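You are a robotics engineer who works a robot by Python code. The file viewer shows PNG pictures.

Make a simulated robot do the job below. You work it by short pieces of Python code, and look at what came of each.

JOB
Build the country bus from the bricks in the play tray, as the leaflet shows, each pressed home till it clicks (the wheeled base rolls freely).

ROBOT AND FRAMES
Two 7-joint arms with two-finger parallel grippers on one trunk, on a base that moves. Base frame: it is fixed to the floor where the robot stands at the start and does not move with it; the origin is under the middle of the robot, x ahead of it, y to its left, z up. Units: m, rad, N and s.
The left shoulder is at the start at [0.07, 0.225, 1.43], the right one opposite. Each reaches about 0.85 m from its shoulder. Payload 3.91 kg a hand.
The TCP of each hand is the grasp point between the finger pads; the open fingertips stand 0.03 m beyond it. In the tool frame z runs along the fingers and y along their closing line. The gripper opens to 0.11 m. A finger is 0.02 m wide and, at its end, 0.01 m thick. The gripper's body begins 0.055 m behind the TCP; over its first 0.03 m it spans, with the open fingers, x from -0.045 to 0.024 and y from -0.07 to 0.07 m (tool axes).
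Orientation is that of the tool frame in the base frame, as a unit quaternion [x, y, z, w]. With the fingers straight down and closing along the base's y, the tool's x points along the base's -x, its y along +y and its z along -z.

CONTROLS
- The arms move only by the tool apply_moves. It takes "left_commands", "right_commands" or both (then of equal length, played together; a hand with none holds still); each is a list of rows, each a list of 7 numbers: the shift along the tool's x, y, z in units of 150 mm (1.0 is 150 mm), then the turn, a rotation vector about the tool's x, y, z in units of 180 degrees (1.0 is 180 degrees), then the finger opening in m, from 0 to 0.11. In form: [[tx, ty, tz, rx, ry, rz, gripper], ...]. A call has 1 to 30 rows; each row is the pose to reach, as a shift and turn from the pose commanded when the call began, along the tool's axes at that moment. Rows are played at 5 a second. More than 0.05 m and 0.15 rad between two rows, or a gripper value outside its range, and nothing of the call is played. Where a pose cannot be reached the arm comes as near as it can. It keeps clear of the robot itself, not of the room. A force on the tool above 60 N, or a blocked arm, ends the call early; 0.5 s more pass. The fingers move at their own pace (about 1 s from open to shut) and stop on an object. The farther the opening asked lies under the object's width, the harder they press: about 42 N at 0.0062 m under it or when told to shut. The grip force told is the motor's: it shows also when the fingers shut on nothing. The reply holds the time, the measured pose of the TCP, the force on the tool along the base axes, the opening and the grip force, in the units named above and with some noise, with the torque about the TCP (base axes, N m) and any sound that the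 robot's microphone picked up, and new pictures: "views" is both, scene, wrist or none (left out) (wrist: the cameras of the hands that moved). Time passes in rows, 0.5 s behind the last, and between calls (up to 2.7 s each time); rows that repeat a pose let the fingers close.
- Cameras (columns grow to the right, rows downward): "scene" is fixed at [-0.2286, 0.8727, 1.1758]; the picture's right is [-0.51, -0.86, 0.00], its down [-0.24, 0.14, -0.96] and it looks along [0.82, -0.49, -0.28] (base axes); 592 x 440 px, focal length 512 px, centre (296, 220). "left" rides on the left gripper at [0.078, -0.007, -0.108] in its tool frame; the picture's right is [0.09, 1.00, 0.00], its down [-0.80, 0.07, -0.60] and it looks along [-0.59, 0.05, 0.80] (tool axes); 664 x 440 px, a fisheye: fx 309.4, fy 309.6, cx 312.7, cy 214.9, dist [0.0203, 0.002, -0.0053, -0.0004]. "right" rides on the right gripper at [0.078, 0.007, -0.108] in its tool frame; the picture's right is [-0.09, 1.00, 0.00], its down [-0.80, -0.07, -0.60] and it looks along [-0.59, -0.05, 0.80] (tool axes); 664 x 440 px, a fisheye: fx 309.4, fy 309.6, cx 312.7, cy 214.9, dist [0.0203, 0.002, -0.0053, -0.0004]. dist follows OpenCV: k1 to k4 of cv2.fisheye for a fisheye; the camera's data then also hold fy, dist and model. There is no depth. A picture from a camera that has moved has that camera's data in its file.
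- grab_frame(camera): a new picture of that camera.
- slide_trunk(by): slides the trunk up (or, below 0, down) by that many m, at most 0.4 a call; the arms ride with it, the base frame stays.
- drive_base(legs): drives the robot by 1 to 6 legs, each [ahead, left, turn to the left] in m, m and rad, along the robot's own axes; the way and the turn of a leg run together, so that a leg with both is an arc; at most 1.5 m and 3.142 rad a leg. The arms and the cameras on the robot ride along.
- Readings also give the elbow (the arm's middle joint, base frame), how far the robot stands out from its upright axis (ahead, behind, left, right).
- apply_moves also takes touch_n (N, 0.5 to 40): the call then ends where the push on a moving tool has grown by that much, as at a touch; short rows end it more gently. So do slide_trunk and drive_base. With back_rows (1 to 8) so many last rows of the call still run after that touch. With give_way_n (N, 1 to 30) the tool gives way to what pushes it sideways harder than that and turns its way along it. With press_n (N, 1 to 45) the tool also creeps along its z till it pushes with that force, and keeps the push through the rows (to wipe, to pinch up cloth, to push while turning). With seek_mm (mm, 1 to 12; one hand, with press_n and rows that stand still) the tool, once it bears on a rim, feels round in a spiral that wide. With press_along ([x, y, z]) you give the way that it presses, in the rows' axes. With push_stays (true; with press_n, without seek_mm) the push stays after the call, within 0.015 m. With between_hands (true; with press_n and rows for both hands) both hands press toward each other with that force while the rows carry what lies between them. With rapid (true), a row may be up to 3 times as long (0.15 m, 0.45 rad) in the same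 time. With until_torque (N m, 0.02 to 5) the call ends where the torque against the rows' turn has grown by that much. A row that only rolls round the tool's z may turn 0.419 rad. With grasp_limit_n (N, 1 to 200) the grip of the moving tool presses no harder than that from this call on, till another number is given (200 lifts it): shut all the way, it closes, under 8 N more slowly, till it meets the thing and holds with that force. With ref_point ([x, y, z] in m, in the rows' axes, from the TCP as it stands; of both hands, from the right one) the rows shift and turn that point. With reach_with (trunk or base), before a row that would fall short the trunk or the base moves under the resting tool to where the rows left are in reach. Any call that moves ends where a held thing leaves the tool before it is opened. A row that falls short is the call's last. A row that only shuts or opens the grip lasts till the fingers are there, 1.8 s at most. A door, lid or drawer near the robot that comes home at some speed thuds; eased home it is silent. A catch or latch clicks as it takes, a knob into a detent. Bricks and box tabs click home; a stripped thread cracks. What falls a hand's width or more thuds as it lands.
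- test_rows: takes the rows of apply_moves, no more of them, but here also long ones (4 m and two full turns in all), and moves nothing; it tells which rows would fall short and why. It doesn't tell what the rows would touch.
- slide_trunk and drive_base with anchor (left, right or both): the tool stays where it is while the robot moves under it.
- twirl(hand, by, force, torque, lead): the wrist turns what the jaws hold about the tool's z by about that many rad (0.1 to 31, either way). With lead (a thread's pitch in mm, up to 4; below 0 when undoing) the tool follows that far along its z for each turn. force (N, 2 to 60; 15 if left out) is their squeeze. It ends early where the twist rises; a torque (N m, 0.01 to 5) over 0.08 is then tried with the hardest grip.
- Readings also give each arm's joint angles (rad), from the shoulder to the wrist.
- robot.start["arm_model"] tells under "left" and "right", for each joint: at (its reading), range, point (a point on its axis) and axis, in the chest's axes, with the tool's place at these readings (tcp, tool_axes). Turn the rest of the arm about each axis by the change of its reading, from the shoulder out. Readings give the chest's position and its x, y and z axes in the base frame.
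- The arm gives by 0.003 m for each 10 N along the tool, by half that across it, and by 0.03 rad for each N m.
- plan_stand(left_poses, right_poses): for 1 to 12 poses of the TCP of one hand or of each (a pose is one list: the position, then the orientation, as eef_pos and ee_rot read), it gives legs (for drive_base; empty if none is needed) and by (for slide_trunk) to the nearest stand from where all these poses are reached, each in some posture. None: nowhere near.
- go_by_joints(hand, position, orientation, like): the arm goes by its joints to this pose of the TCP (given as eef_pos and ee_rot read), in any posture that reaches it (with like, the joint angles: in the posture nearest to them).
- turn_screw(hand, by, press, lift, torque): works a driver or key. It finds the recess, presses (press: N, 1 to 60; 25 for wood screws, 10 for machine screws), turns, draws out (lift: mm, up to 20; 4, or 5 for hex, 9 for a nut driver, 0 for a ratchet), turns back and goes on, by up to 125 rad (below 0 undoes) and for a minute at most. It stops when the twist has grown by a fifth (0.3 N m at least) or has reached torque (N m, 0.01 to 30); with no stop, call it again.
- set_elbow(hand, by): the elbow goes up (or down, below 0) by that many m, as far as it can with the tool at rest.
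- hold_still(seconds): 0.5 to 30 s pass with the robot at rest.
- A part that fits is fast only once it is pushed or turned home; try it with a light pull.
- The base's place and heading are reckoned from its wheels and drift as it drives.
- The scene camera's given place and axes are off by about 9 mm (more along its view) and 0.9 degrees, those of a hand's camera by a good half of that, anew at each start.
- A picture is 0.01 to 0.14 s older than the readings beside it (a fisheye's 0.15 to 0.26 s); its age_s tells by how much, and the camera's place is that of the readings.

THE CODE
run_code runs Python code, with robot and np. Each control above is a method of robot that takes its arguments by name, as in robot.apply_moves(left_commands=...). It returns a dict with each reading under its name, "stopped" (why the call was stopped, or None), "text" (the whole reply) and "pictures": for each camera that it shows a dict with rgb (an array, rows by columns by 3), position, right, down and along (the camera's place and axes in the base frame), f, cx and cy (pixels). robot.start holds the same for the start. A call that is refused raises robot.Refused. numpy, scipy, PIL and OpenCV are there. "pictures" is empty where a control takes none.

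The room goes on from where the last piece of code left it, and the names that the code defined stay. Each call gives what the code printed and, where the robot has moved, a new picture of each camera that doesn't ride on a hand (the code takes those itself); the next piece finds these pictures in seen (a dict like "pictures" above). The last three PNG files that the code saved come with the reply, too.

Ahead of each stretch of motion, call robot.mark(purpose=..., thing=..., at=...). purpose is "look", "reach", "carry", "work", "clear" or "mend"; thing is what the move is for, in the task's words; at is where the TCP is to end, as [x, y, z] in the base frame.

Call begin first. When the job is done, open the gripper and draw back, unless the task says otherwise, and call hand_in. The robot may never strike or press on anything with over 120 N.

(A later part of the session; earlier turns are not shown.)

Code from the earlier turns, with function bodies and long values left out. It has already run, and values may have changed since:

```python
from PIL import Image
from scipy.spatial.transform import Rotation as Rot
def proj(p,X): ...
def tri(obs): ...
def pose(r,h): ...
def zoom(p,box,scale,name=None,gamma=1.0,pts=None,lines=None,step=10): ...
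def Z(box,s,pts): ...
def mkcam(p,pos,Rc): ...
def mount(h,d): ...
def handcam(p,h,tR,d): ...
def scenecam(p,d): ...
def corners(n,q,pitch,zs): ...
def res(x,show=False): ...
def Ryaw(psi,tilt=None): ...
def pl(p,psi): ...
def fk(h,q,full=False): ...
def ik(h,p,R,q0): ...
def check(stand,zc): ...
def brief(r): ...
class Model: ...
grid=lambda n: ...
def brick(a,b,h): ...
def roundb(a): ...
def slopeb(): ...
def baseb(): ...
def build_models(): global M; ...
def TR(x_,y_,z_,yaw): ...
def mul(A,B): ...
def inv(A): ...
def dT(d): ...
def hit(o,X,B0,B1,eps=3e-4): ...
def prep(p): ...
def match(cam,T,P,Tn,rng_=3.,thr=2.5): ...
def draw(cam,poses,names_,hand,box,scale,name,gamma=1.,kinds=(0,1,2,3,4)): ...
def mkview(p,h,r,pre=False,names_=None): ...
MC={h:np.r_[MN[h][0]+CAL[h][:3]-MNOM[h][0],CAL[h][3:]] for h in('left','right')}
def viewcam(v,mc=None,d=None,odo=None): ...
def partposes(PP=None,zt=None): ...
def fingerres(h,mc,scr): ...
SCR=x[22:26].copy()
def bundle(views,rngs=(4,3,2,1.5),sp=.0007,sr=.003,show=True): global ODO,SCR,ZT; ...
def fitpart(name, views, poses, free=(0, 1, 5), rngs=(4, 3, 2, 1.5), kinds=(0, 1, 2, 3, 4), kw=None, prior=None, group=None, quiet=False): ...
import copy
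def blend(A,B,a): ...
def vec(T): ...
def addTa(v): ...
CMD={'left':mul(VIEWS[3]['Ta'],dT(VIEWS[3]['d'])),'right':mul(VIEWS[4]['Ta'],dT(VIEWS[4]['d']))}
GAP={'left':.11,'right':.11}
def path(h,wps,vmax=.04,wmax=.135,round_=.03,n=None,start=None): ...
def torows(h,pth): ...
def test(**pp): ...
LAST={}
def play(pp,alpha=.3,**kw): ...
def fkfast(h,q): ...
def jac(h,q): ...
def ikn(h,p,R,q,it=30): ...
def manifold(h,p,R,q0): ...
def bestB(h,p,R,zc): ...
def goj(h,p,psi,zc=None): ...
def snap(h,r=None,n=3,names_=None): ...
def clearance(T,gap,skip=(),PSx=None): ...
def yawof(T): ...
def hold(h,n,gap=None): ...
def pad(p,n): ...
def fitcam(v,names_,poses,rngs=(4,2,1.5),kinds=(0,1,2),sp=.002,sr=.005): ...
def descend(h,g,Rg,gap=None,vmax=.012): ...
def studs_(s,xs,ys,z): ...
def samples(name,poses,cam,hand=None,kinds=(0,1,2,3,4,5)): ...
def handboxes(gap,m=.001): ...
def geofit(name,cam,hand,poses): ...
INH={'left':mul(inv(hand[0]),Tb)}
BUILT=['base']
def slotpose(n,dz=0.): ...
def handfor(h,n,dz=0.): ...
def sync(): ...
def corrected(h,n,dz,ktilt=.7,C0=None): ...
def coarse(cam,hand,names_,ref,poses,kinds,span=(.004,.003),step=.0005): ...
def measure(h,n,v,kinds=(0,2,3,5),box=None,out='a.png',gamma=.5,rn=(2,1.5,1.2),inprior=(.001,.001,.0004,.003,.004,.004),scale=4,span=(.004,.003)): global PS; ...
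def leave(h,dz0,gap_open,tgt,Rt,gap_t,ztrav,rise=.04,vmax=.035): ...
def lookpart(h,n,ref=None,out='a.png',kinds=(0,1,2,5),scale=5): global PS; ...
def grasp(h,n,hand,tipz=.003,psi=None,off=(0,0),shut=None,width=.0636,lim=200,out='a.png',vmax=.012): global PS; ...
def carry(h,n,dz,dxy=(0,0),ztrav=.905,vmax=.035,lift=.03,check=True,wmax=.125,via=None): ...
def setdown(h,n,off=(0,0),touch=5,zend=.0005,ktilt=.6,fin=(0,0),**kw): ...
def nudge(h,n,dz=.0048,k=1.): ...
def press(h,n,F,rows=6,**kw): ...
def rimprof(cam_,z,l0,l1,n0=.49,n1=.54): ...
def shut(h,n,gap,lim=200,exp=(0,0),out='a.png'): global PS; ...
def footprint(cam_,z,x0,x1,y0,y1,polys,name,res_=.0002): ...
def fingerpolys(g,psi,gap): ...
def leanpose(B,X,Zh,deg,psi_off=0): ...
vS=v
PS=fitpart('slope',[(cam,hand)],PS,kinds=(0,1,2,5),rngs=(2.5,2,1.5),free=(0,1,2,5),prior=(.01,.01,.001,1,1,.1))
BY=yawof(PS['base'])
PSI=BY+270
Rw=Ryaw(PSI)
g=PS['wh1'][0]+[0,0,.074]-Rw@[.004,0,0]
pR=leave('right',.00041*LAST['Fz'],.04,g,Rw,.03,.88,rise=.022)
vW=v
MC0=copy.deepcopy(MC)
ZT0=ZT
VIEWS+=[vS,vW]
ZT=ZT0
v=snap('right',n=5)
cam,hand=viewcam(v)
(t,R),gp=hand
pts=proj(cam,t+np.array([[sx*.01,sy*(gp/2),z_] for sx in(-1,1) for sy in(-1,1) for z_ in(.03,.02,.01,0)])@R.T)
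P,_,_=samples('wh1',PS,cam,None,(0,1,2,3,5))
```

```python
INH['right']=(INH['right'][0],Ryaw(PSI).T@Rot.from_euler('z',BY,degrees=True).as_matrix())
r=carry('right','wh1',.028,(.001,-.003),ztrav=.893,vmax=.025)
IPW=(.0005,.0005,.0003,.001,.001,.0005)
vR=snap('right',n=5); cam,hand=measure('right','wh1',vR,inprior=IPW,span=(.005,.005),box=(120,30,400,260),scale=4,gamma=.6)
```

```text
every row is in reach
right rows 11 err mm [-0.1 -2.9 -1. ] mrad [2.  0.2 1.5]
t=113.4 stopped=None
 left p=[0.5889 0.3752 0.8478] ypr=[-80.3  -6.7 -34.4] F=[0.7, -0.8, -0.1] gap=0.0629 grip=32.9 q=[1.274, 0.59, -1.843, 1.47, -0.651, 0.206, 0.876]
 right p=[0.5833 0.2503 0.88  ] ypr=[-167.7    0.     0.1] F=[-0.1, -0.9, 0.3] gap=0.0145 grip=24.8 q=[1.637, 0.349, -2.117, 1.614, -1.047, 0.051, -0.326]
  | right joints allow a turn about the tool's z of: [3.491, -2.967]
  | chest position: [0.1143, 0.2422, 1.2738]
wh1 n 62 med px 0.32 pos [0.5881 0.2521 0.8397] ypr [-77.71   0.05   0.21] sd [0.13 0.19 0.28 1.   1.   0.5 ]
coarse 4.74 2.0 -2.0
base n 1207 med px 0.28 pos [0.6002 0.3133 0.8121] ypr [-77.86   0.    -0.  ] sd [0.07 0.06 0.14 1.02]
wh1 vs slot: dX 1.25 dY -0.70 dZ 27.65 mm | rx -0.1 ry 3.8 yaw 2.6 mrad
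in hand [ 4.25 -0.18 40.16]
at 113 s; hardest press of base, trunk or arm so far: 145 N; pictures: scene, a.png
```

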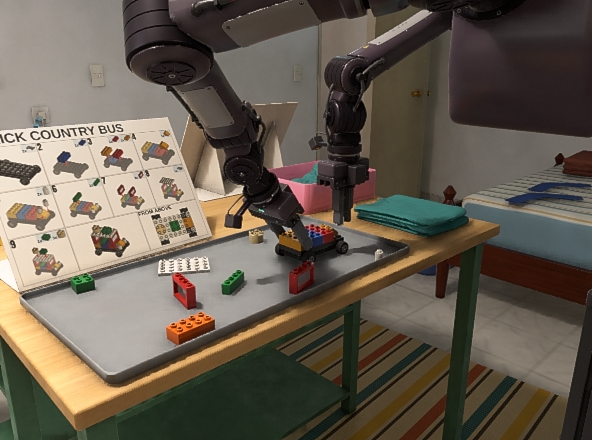

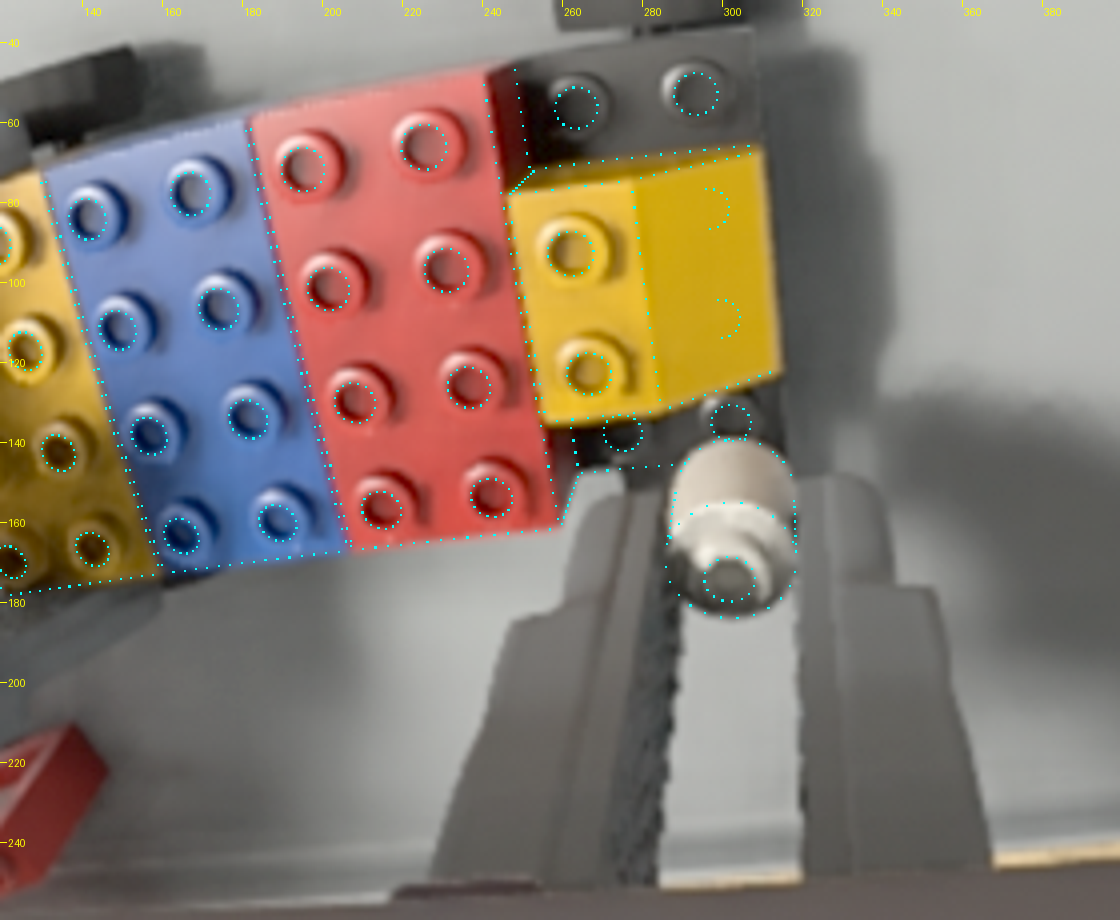

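```python
r=setdown('right','wh1',off=(0,-.0015),fin=(0,-.0002),touch=4)
vR=snap('right',n=5); cam,hand=measure('right','wh1',vR,inprior=IPW,box=(160,40,400,240),scale=4,gamma=.6)
```

```text
right rows 13 err mm [ 0.4 -1.2  1.8] mrad [1.6 0.5 3.6]
t=116.5 stopped=stopped in row 13 (right hand): the force on the tool changed by as much as was asked; the commanded pose now lies on the row's line, as far along as the tool got
 left p=[0.5888 0.3753 0.8479] ypr=[-80.4  -6.5 -34.6] F=[-0.4, 0.4, 0.5] gap=0.0629 grip=32.7 q=[1.274, 0.592, -1.843, 1.47, -0.651, 0.209, 0.874]
 right p=[0.584  0.2525 0.8545] ypr=[-167.7    0.    -0. ] F=[0.6, -1.0, -1.0] gap=0.0145 grip=25.5 q=[1.583, 0.323, -2.135, 1.56, -1.014, 0.026, -0.347]
  | right joints allow a turn about the tool's z of: [3.491, -2.967]
  | chest position: [0.1144, 0.2424, 1.2737]
  | stopped in row 13 (right hand): the force on the tool changed by as much as was asked; the commanded pose now lies on the row's line, as far along as the tool got
hand vs home (bus axes, mm) [1.3  0.16 1.47]
wh1 n 53 med px 0.36 pos [0.5883 0.2547 0.8148] ypr [-77.73   0.05   0.18] sd [0.13 0.2  0.28 1.   1.   0.5 ]
coarse 4.66 -2.0 0.0
base n 1128 med px 0.28 pos [0.6002 0.3147 0.8135] ypr [-78.14   0.    -0.  ] sd [0.07 0.05 0.11 0.97]
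wh1 vs slot: dX 0.24 dY 0.01 dZ 1.28 mm | rx -0.1 ry 3.3 yaw 7.1 mrad
in hand [ 4.23 -0.18 40.12]
at 117 s; hardest press of base, trunk or arm so far: 145 N; pictures: scene, a.png
```

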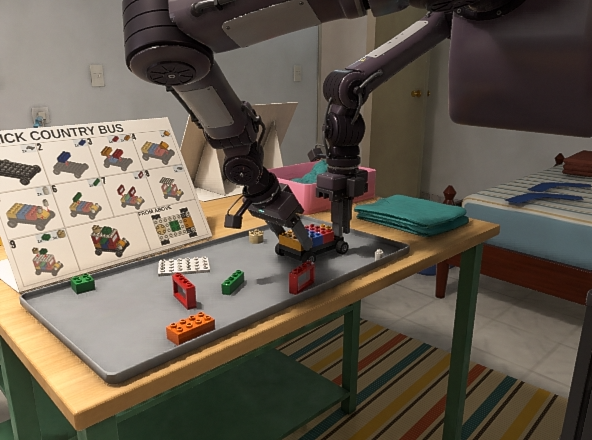

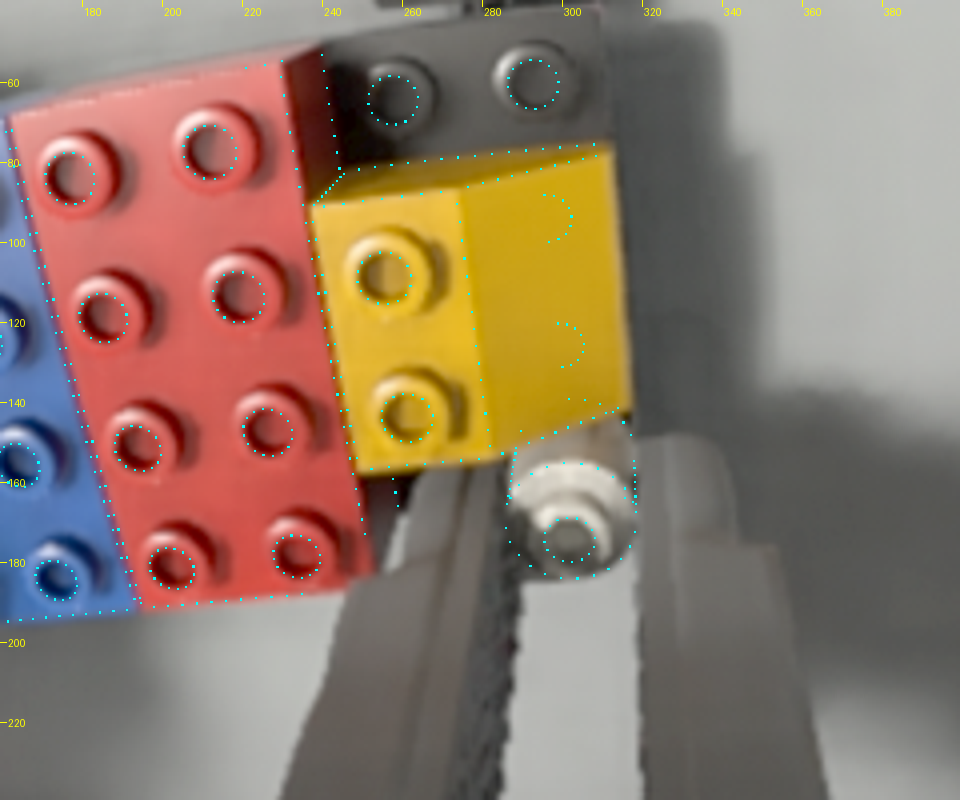

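```python
CMD['right']=(pose(r,'right')[0],CMD['right'][1])
r=press('right','wh1',11,rows=5)
vR=snap('right',n=5); cam,hand=measure('right','wh1',vR,inprior=IPW,box=(160,40,400,240),scale=4,gamma=.6)
```

```text
right rows 5 err mm [ 1.3  0.9 -1.5] mrad [ 2.1 -3.5  5.6]
t=117.7 stopped=None
 left p=[0.5884 0.3757 0.8479] ypr=[-80.3  -6.6 -34.4] F=[-0.3, 0.4, -0.1] gap=0.0629 grip=33.0 q=[1.274, 0.588, -1.843, 1.466, -0.653, 0.208, 0.878]
 right p=[0.5853 0.2534 0.853 ] ypr=[-167.6   -0.2    0. ] F=[-0.5, -1.5, 10.8] gap=0.0145 grip=24.7 q=[1.576, 0.319, -2.135, 1.55, -1.011, 0.024, -0.351]
  | right joints allow a turn about the tool's z of: [3.491, -2.967]
  | chest position: [0.1112, 0.2427, 1.2732]
  | heard: click
sank mm 1.50 hand vs home (bus axes, mm) [ 0.69  1.62 -0.03] mean F [-0.49, -0.46, 8.32] tq [-0.05, 0.04, -0.02]
wh1 n 51 med px 0.50 pos [0.5892 0.2554 0.8128] ypr [-77.61  -0.22   0.19] sd [0.15 0.2  0.29 1.   1.   0.5 ]
coarse 4.83 -0.5 0.5
base n 1122 med px 0.26 pos [0.6008 0.3153 0.8134] ypr [-77.65   0.    -0.  ] sd [0.07 0.05 0.11 0.93]
wh1 vs slot: dX 0.06 dY -0.14 dZ -0.55 mm | rx 4.4 ry 2.4 yaw 0.6 mrad
in hand [ 4.2  -0.08 40.07]
at 118 s; hardest press of base, trunk or arm so far: 145 N; pictures: scene, a.png
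```

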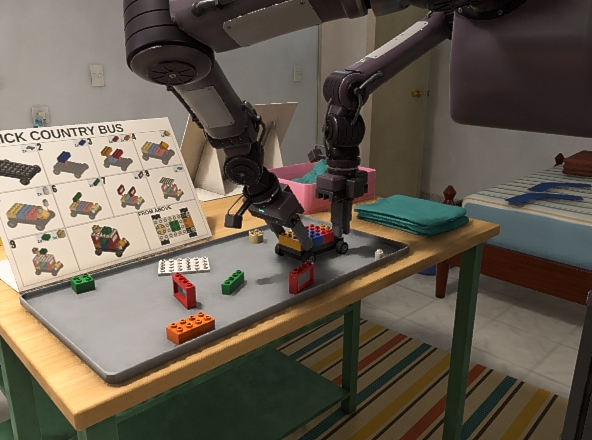

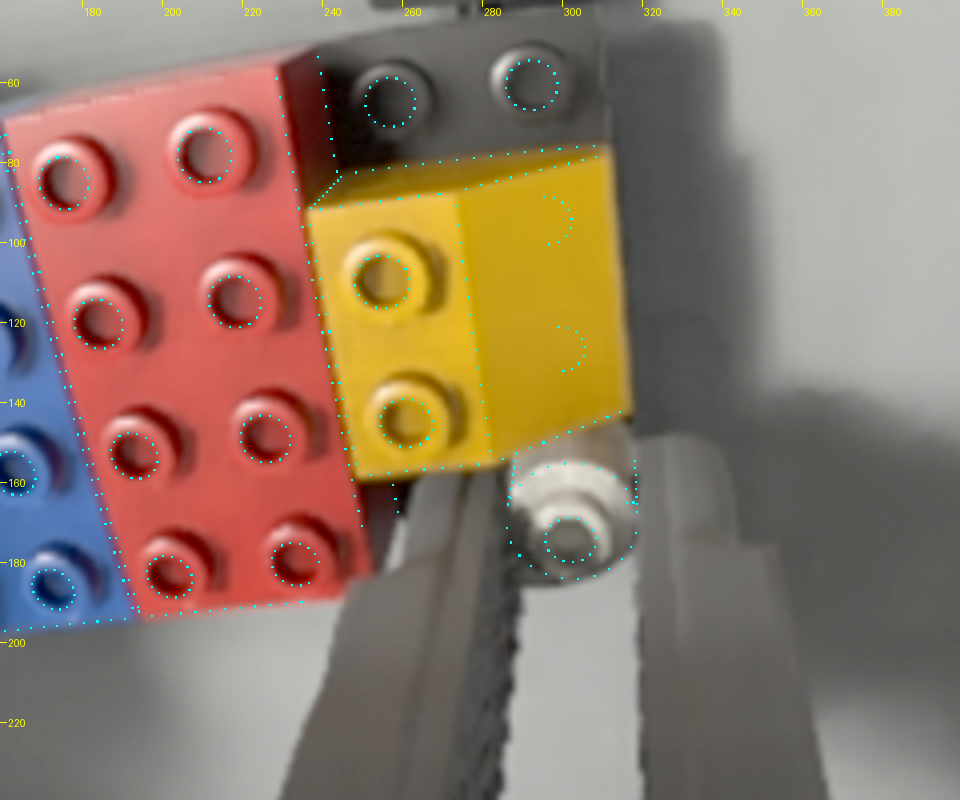

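```python
def leave(h,dz0,gap_open,tgt,Rt,gap_t,ztrav,rise=.04,vmax=.035,side=(0,0,0),steps=(.08,.3,.62),wmax=.135):
    a,Ra=CMD[h]; a=a+[0,0,dz0]; p=[]; side=np.array(side,float)
    if abs(dz0)>.006: p+=[(CMD[h][0]+[0,0,dz0/2],Ra,GAP[h])]
    if abs(dz0)>1e-4: p+=[(a,Ra,GAP[h])]*(2 if abs(dz0)>.003 else 1)
    p+=[(a,Ra,gap_open)]; g0=GAP[h]; GAP[h]=gap_open
    p1=[(a+[0,0,rise*s]+side*min(1,2.5*s+.3),Ra,gap_open) for s in steps]; a=a+side
    tgt=np.array(tgt,float); zt=max(ztrav,a[2]+rise+.005)
    w=[(np.array([a[0],a[1],zt+.008]),Ra,gap_open),(np.array([tgt[0],tgt[1],max(zt,tgt[2])]),Rt,gap_t)]
    if tgt[2]<zt-1e-4: w.append((tgt,Rt,gap_t))
    p2=path(h,w,vmax=vmax,wmax=wmax,round_=.03,start=(p1[-1][0],Ra)); GAP[h]=g0
    return p+p1+p2
BUILT.append('wh1'); PS['base']=(np.r_[PS['base'][0][:2],.8128],PS['base'][1]); sync()
g=PS['wh2'][0]+[-.002,0,.074]+Rw@[.004,0,0]
pR=leave('right',.00041*LAST['Fz'],.022,g,Rw,.03,.882,rise=.022,vmax=.022,side=PS['base'][1]@[0,-.0015,0],steps=(.1,.35,.7))
test(right=pR)
robot.mark(purpose='reach',thing='white round brick',at=list(g))
r=play({'right':pR})
v,cam,hand=lookpart('right','wh2',kinds=(0,1,2,3,5),out=None)
draw(cam,PS,['wh2']+BUILT,hand,(100,0,460,250),3,'b.png',.7,(0,1,2,5))
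gW=PS['wh2'][0]+Rw@[.004,0,0]
footprint(cam,ZT+.013,.475,.535,.18,.25,fingerpolys(gW,PSI,.03),'a.png',.0001)
```

```text
every row is in reach
right rows 14 err mm [-2.3  0.4  1.8] mrad [ 3.8  2.4 -0.5]
t=121.0 stopped=None
 left p=[0.5888 0.3752 0.8478] ypr=[-80.2  -6.7 -34.4] F=[-1.3, 0.3, -0.3] gap=0.0629 grip=32.4 q=[1.272, 0.588, -1.845, 1.466, -0.651, 0.208, 0.874]
 right p=[0.5028 0.2181 0.8576] ypr=[-167.8    0.1    0.2] F=[-0.5, 0.2, 0.6] gap=0.0296 grip=0.0 q=[1.588, 0.459, -2.154, 1.888, -1.012, -0.145, -0.204]
  | right joints allow a turn about the tool's z of: [3.316, -2.967]
  | chest position: [0.1133, 0.2431, 1.2748]
wh2 n 76 med px 0.29 pos [0.5016 0.2176 0.7818] ypr [ 0.41  0.   -0.  ] sd [0.15 0.13]
moved by [-1.6  0.8  0. ] hand-cmd [-0.4  1.   0.5]
at 121 s; hardest press of base, trunk or arm so far: 145 N; pictures: scene, b.png, a.png
```

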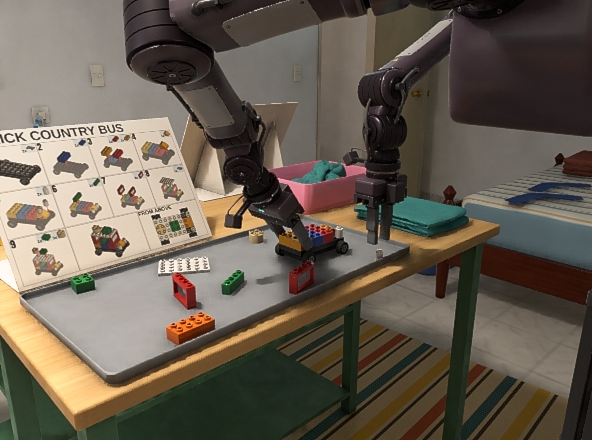

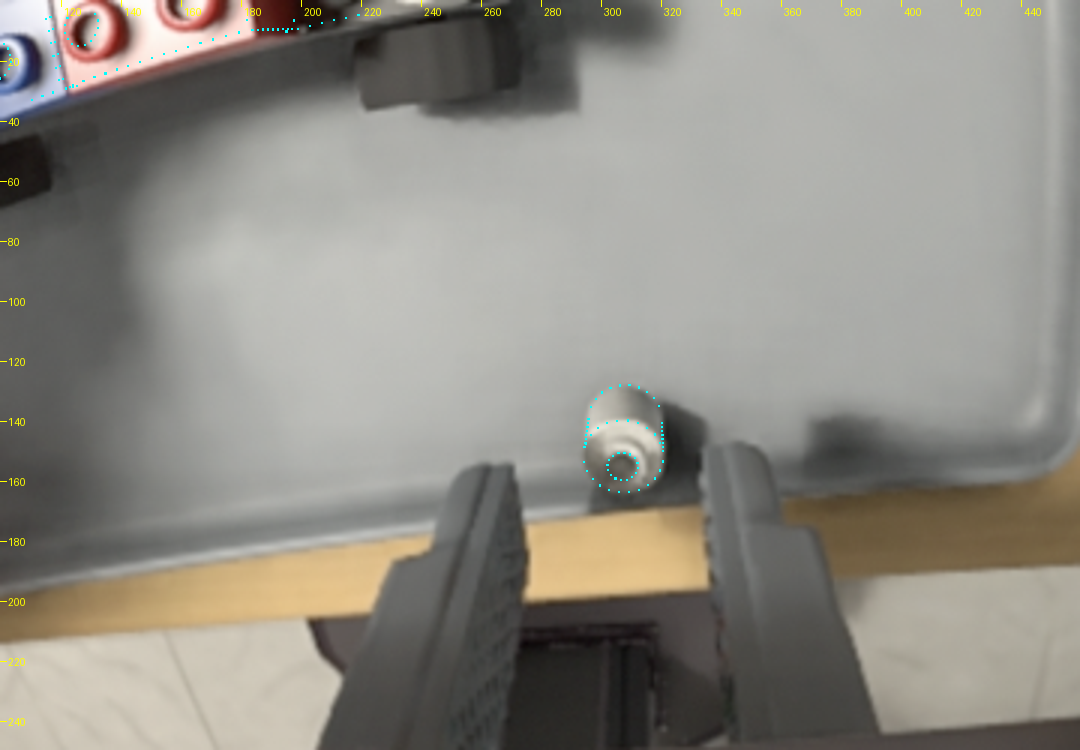

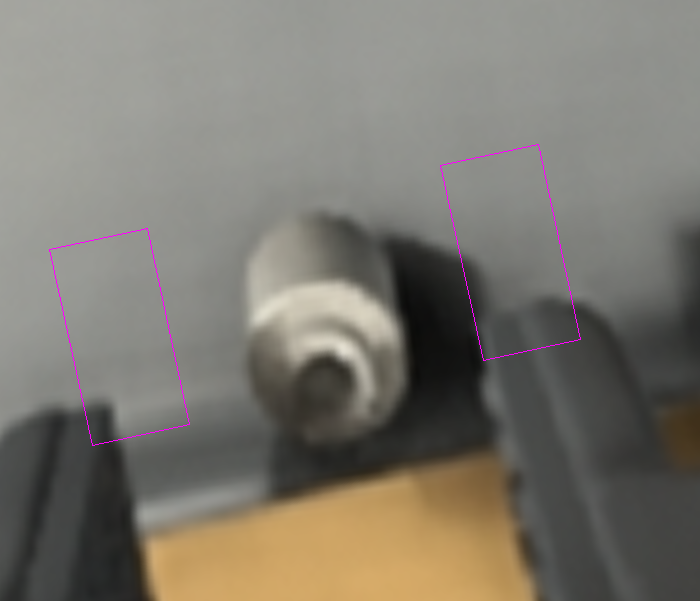

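```python
CMD['right']=(hand[0][0].copy(),CMD['right'][1])
r=grasp('right','wh2',hand,tipz=.007,psi=PSI,off=(-.004,0),shut=0.,lim=30,vmax=.008,out='b.png')
assert abs(r['right_finger_gap']-.0145)<.001 and -.0055<INH['right'][0][0]<-.0028
INH['right']=(INH['right'][0],Ryaw(PSI).T@Rot.from_euler('z',BY,degrees=True).as_matrix())
r=carry('right','wh2',.028,(.001,.003),ztrav=.895,vmax=.025)
vR=snap('right',n=5); cam,hand=measure('right','wh2',vR,inprior=IPW,span=(.005,.005),box=(120,80,400,270),scale=4,gamma=.6)
```

```text
clear {'wh2': np.float64(6.0)}
right rows 9 err mm [ 0.5 -1.  -0.2] mrad [-1.6 -4.2  1.5]
t=124.6 stopped=None
 left p=[0.5887 0.3752 0.8478] ypr=[-80.2  -6.7 -34.4] F=[0.7, -0.3, -0.5] gap=0.0629 grip=32.5 q=[1.272, 0.588, -1.845, 1.464, -0.651, 0.208, 0.874]
 right p=[0.506  0.2175 0.8216] ypr=[-167.7   -0.2   -0.1] F=[-0.4, 0.2, 1.3] gap=0.0143 grip=24.6 q=[1.51, 0.428, -2.187, 1.805, -0.958, -0.187, -0.25]
  | right joints allow a turn about the tool's z of: [3.491, -2.967]
  | chest position: [0.1131, 0.243, 1.2748]
wh2 n 54 med px 0.38 pos [0.4998 0.217  0.7818] ypr [ 0.41  0.   -0.  ] sd [0.38 0.16 0.58]
moved by [-1.8 -0.6 -0. ] in hand [-6.75 -0.88 39.84] axes [[0.979, 0.206, 0.003], [0.206, -0.979, 0.001], [0.003, -0.001, -1.0]]
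Traceback (most recent call last):
  File "code79", line 4, in <module>
    assert abs(r['right_finger_gap']-.0145)<.001 and -.0055<INH['right'][0][0]<-.0028
           ^^^^^^^^^^^^^^^^^^^^^^^^^^^^^^^^^^^^^^^^^^^^^^^^^^^^^^^^^^^^^^^^^^^^^^^^^^
AssertionError
at 125 s; hardest press of base, trunk or arm so far: 145 N; pictures: scene, b.png
```

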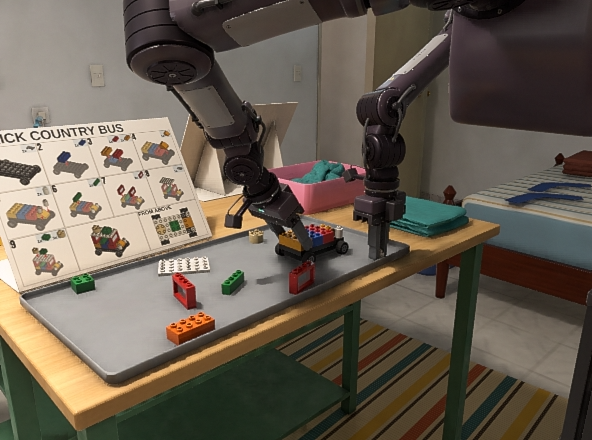

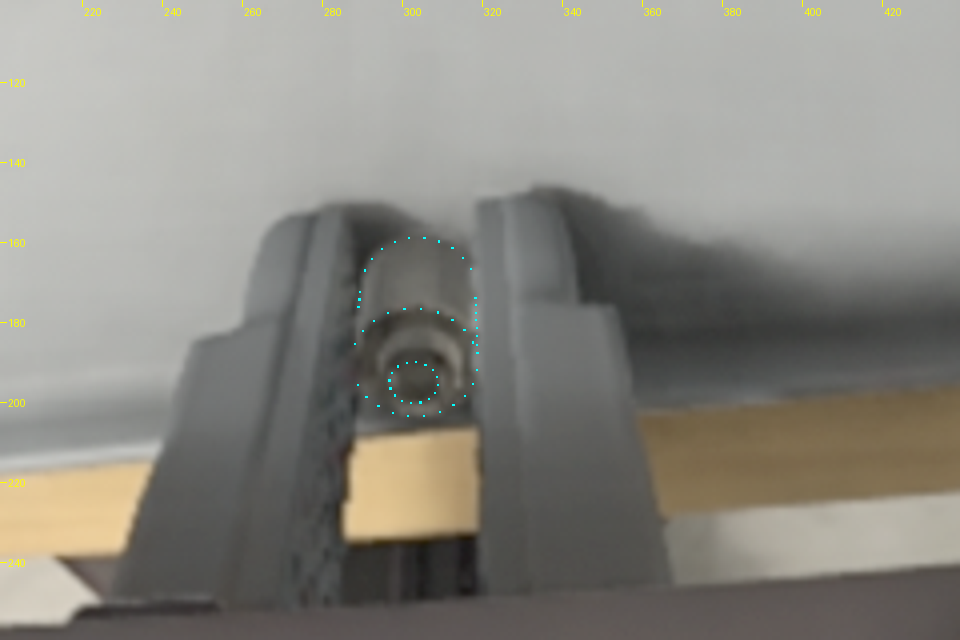

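```python
v=snap('right',n=8); cam,hand=viewcam(v); (t,R),gp=hand
PS['wh2']=mul(hand[0],INH['right'])
P,_,_=samples('wh2',PS,cam,None,(0,1,2,3,5))
pts=proj(cam,t+np.array([[sx*.01,sy*(gp/2),z_] for sx in(-1,1) for sy in(-1,1) for z_ in(.03,.02,.01,0)])@R.T)
q=dict(cam); f=cam['f32']; q['rgb']=np.clip((f-40)*2.2,0,255).astype(np.uint8)
a=zoom(q,(270,140,340,225),11,None,pts=np.r_[pts,proj(cam,PS['wh2'][0]+P@PS['wh2'][1].T)]); b=zoom(q,(270,140,340,225),11,None)
Image.fromarray(np.hstack([np.array(a),np.array(b)])).save('a.png')
```

```text
at 125 s; hardest press of base, trunk or arm so far: 145 N; pictures: a.png
```

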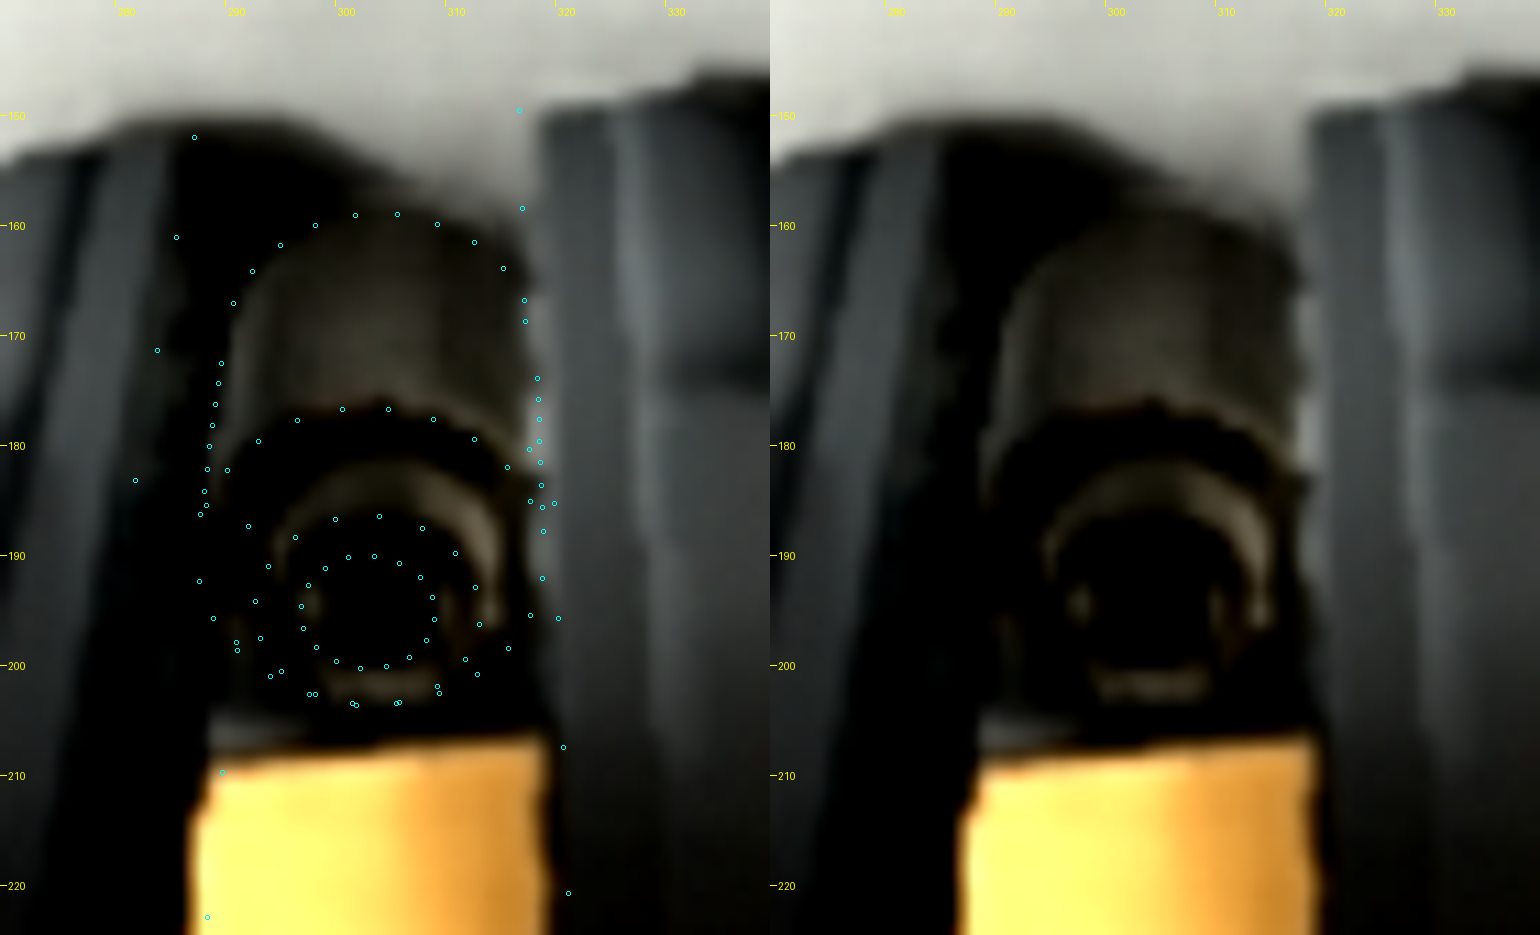

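```python
INH['right']=(np.array([-.0067,-.0003,.0399]),Ryaw(PSI).T@Rot.from_euler('z',BY,degrees=True).as_matrix())
r=carry('right','wh2',.028,(.001,.003),ztrav=.897,vmax=.025)
vR=snap('right',n=5); cam,hand=measure('right','wh2',vR,inprior=IPW,span=(.005,.005),box=(120,80,400,270),scale=5,gamma=.6)
```

```text
every row is in reach
right rows 14 err mm [ 0.9 -0.4 -0.4] mrad [-1.6 -4.2 -1.1]
t=127.7 stopped=None
 left p=[0.5888 0.3751 0.8479] ypr=[-80.2  -6.8 -34.3] F=[0.0, -0.8, 0.1] gap=0.0629 grip=32.6 q=[1.272, 0.59, -1.845, 1.468, -0.649, 0.202, 0.876]
 right p=[0.6468 0.2661 0.8803] ypr=[-167.7   -0.2   -0.1] F=[-0.5, -0.4, -0.1] gap=0.0143 grip=24.5 q=[1.613, 0.237, -2.131, 1.321, -1.049, 0.173, -0.466]
  | right joints allow a turn about the tool's z of: [3.665, -2.793]
  | chest position: [0.1128, 0.2422, 1.2761]
wh2 n 51 med px 0.39 pos [0.641  0.2647 0.8398] ypr [-77.76  -0.2    0.  ] sd [0.16 0.21 0.28 1.   1.   0.5 ]
coarse 4.62 2.0 1.0
base n 846 med px 0.33 pos [0.6022 0.3134 0.8131] ypr [-77.86   0.    -0.  ] sd [0.12 0.12 0.2  1.51]
wh2 vs slot: dX -0.25 dY 3.73 dZ 26.68 mm | rx 3.5 ry -0.7 yaw 1.7 mrad
in hand [-6.32 -0.2  39.99]
at 128 s; hardest press of base, trunk or arm so far: 145 N; pictures: scene, a.png
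```

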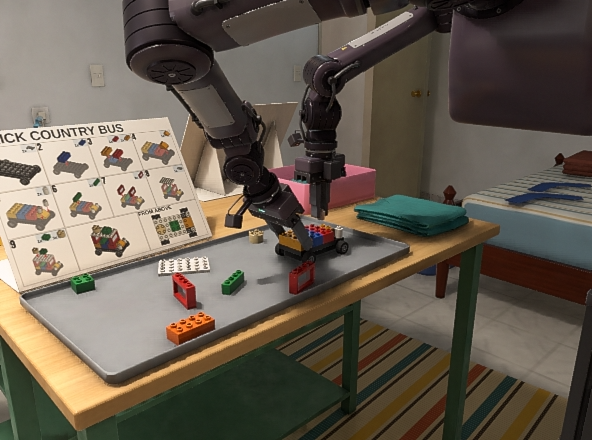

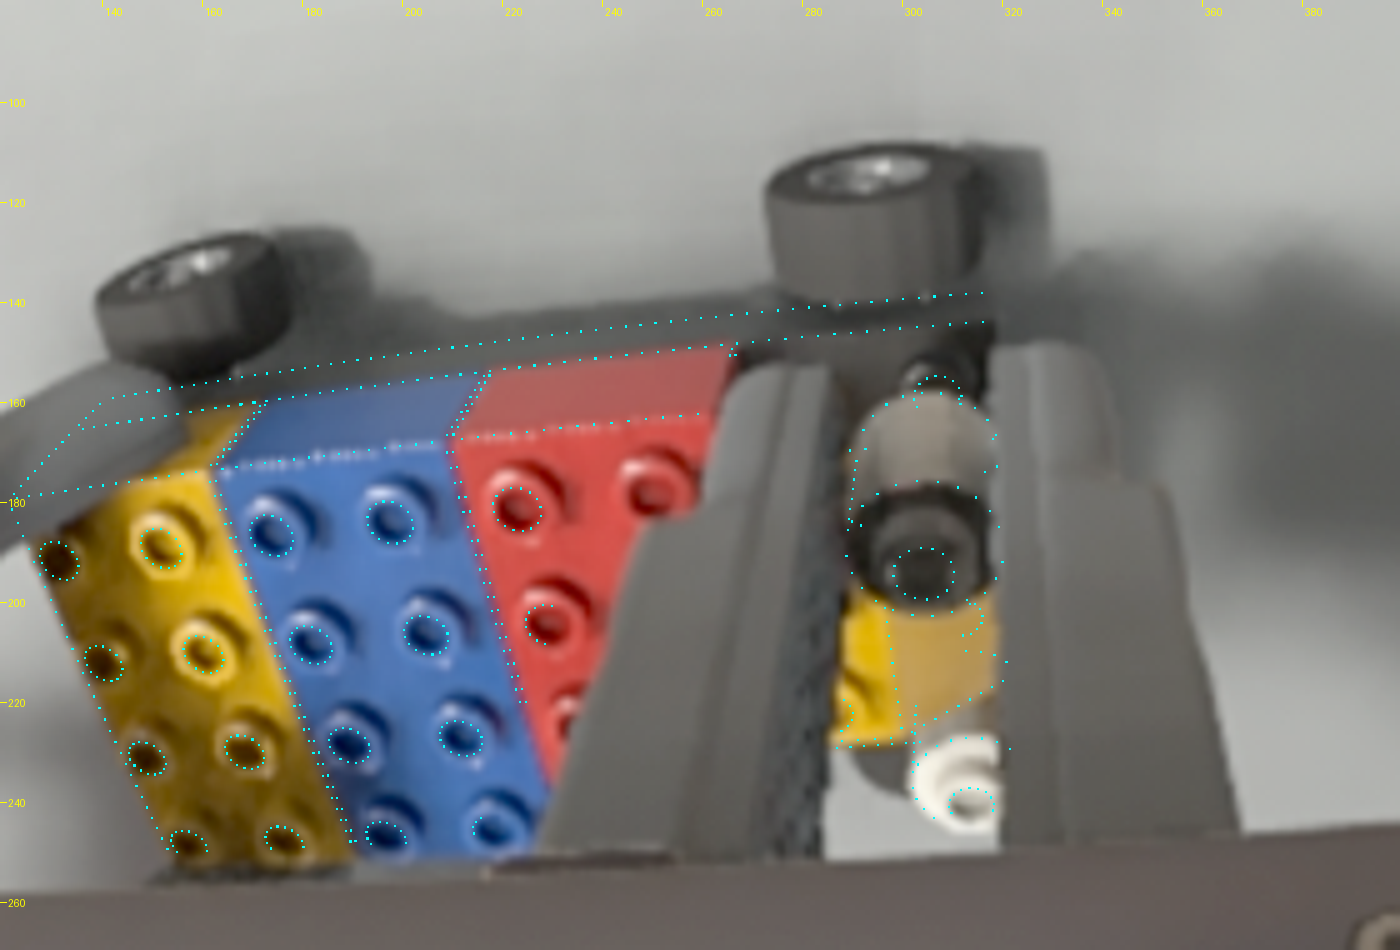

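```python
r=setdown('right','wh2',off=(0,.0016),fin=(0,.0002),touch=4)
vR=snap('right',n=5); cam,hand=measure('right','wh2',vR,inprior=IPW,box=(160,90,400,270),scale=5,gamma=.6)
```

```text
right rows 13 err mm [-0.1  0.6  3.5] mrad [-1.1 -5.1  1. ]
t=130.5 stopped=stopped in row 11 (right hand): the force on the tool changed by as much as was asked; the commanded pose now lies on the row's line, as far along as the tool got
 left p=[0.5888 0.3751 0.8479] ypr=[-80.2  -6.7 -34.4] F=[-0.1, 0.4, -0.1] gap=0.0629 grip=32.9 q=[1.272, 0.588, -1.845, 1.468, -0.649, 0.204, 0.876]
 right p=[0.6428 0.266  0.857 ] ypr=[-167.7   -0.2   -0.1] F=[0.0, -0.7, -0.6] gap=0.0143 grip=24.8 q=[1.566, 0.225, -2.145, 1.292, -1.018, 0.15, -0.476]
  | right joints allow a turn about the tool's z of: [3.665, -2.793]
  | chest position: [0.1128, 0.2424, 1.2761]
  | stopped in row 11 (right hand): the force on the tool changed by as much as was asked; the commanded pose now lies on the row's line, as far along as the tool got
hand vs home (bus axes, mm) [-0.61  0.04  3.19]
wh2 n 61 med px 0.53 pos [0.6367 0.2643 0.8169] ypr [-77.69  -0.19  -0.03] sd [0.16 0.21 0.28 1.   1.   0.5 ]
coarse 4.64 -0.5 -1.5
base n 622 med px 0.30 pos [0.6012 0.3133 0.8139] ypr [-77.85   0.    -0.  ] sd [0.14 0.13 0.21 1.87]
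wh2 vs slot: dX -0.45 dY 0.48 dZ 2.98 mm | rx 3.2 ry -1.2 yaw 2.8 mrad
in hand [-6.38 -0.3  39.94]
at 130 s; hardest press of base, trunk or arm so far: 145 N; pictures: scene, a.png
```

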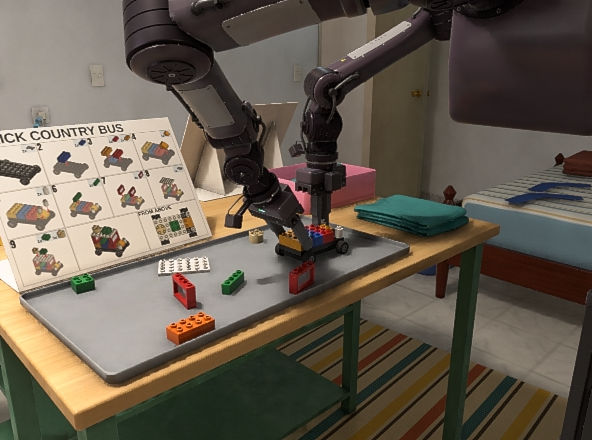

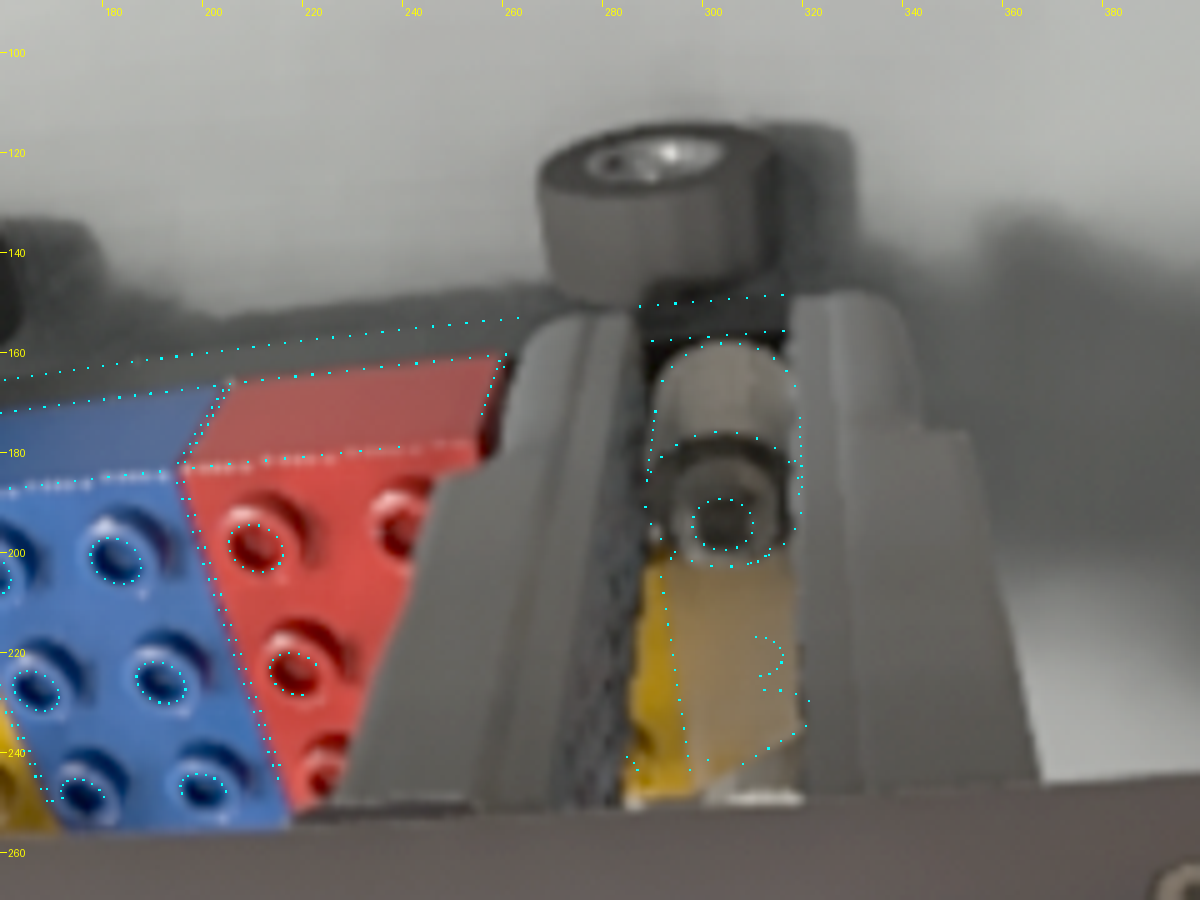

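```python
CMD['right']=(pose(r,'right')[0],CMD['right'][1])
r=press('right','wh2',11,rows=6)
vR=snap('right',n=5); cam,hand=measure('right','wh2',vR,inprior=IPW,box=(160,90,400,270),scale=5,gamma=.6)
```

```text
right rows 6 err mm [0.1 0.3 0. ] mrad [-1.3 -3.1  1. ]
t=131.8 stopped=None
 left p=[0.5884 0.3755 0.848 ] ypr=[-80.2  -6.7 -34.3] F=[1.2, 0.7, -0.5] gap=0.0629 grip=32.9 q=[1.272, 0.586, -1.845, 1.464, -0.651, 0.204, 0.878]
 right p=[0.6429 0.2663 0.857 ] ypr=[-167.7   -0.1   -0.1] F=[-0.4, -1.6, 11.8] gap=0.0143 grip=24.6 q=[1.562, 0.222, -2.145, 1.279, -1.018, 0.155, -0.482]
  | right joints allow a turn about the tool's z of: [3.665, -2.793]
  | chest position: [0.1117, 0.2428, 1.2752]
sank mm 0.00 hand vs home (bus axes, mm) [-0.88  0.2   3.17] mean F [-1.34, -0.87, 10.4] tq [-0.02, 0.17, 0.01]
wh2 n 60 med px 0.60 pos [0.6373 0.2656 0.8175] ypr [-77.68  -0.09   0.06] sd [0.17 0.22 0.28 1.   1.   0.5 ]
coarse 4.71 -2.5 -0.5
base n 188 med px 0.56 pos [0.6008 0.3154 0.8152] ypr [-77.4   0.   -0. ] sd [0.3  0.31 0.42 3.64]
wh2 vs slot: dX 1.55 dY 1.31 dZ 2.26 mm | rx 1.8 ry 0.6 yaw -4.9 mrad
in hand [-6.42 -0.36 39.89]
at 132 s; hardest press of base, trunk or arm so far: 145 N; pictures: scene, a.png
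```

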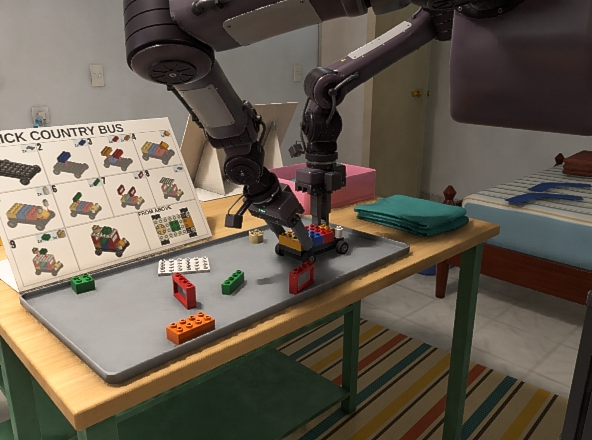

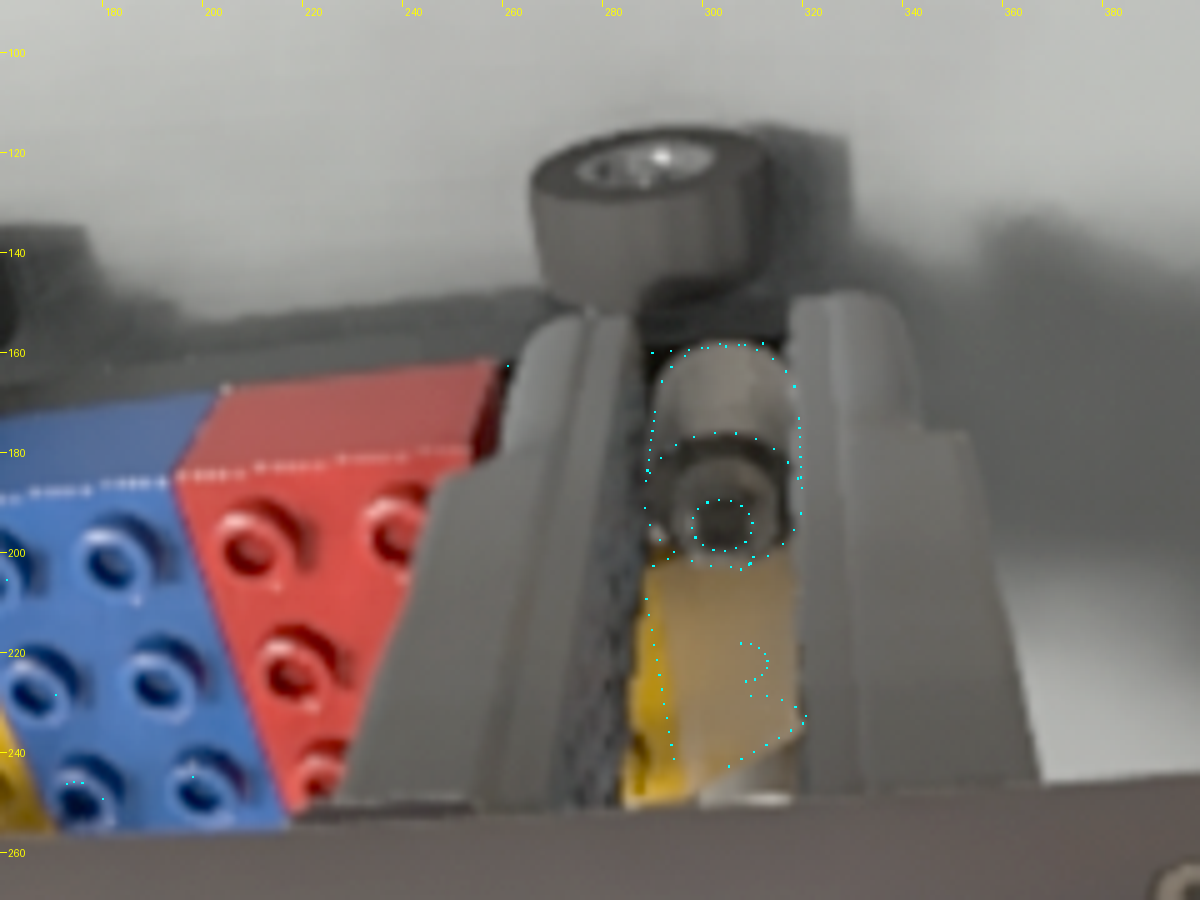

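```python
print('orthonormality error',np.abs(PS['base'][1].T@PS['base'][1]-np.eye(3)).max(),{h:np.abs(CMD[h][1].T@CMD[h][1]-np.eye(3)).max() for h in CMD},np.abs(INH['right'][1].T@INH['right'][1]-np.eye(3)).max())
def orth(R):
    U,_,Vt=np.linalg.svd(R); return U@Vt
def mul(A,B):
    R=A[1]@B[1]; return A[0]+A[1]@B[0],R@(1.5*np.eye(3)-.5*R.T@R)
for k_ in PS: PS[k_]=(PS[k_][0],orth(PS[k_][1]))
for h in CMD: CMD[h]=(CMD[h][0],orth(CMD[h][1]))
for h in INH: INH[h]=(INH[h][0],orth(INH[h][1]))
PS['base']=TR(.6012,.3140,.8130,-77.8)
cam,hand=measure('right','wh2',vR,inprior=IPW,box=(160,90,400,270),scale=5,gamma=.6,out=None)
cam,hand=measure('right','wh2',vR,inprior=IPW,box=(160,90,400,270),scale=5,gamma=.6,span=(.001,.001))
```

```text
orthonormality error 0.09842306070322127 {'left': np.float64(2.8580326993932204e-10), 'right': np.float64(0.002112252226898814)} 1.6819878823071122e-13
wh2 n 60 med px 0.46 pos [0.6373 0.2657 0.8176] ypr [-77.68  -0.09   0.06] sd [0.16 0.22 0.28 1.   1.   0.5 ]
coarse 4.65 -2.0 -1.0
base n 617 med px 0.33 pos [0.6006 0.3153 0.8141] ypr [-77.6   0.   -0. ] sd [0.15 0.14 0.21 1.83]
wh2 vs slot: dX 0.29 dY 1.13 dZ 3.47 mm | rx 1.8 ry 0.6 yaw -1.3 mrad
in hand [-6.4  -0.46 39.85]
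wh2 n 59 med px 0.46 pos [0.6372 0.2658 0.8176] ypr [-77.68  -0.09   0.06] sd [0.16 0.22 0.28 1.   1.   0.5 ]
coarse 4.78 0.0 0.0
base n 614 med px 0.32 pos [0.6009 0.3151 0.8144] ypr [-77.57   0.    -0.  ] sd [0.15 0.14 0.21 1.85]
wh2 vs slot: dX 0.04 dY 0.91 dZ 3.22 mm | rx 1.8 ry 0.6 yaw -1.9 mrad
in hand [-6.41 -0.53 39.81]
at 132 s; hardest press of base, trunk or arm so far: 145 N; pictures: a.png
```

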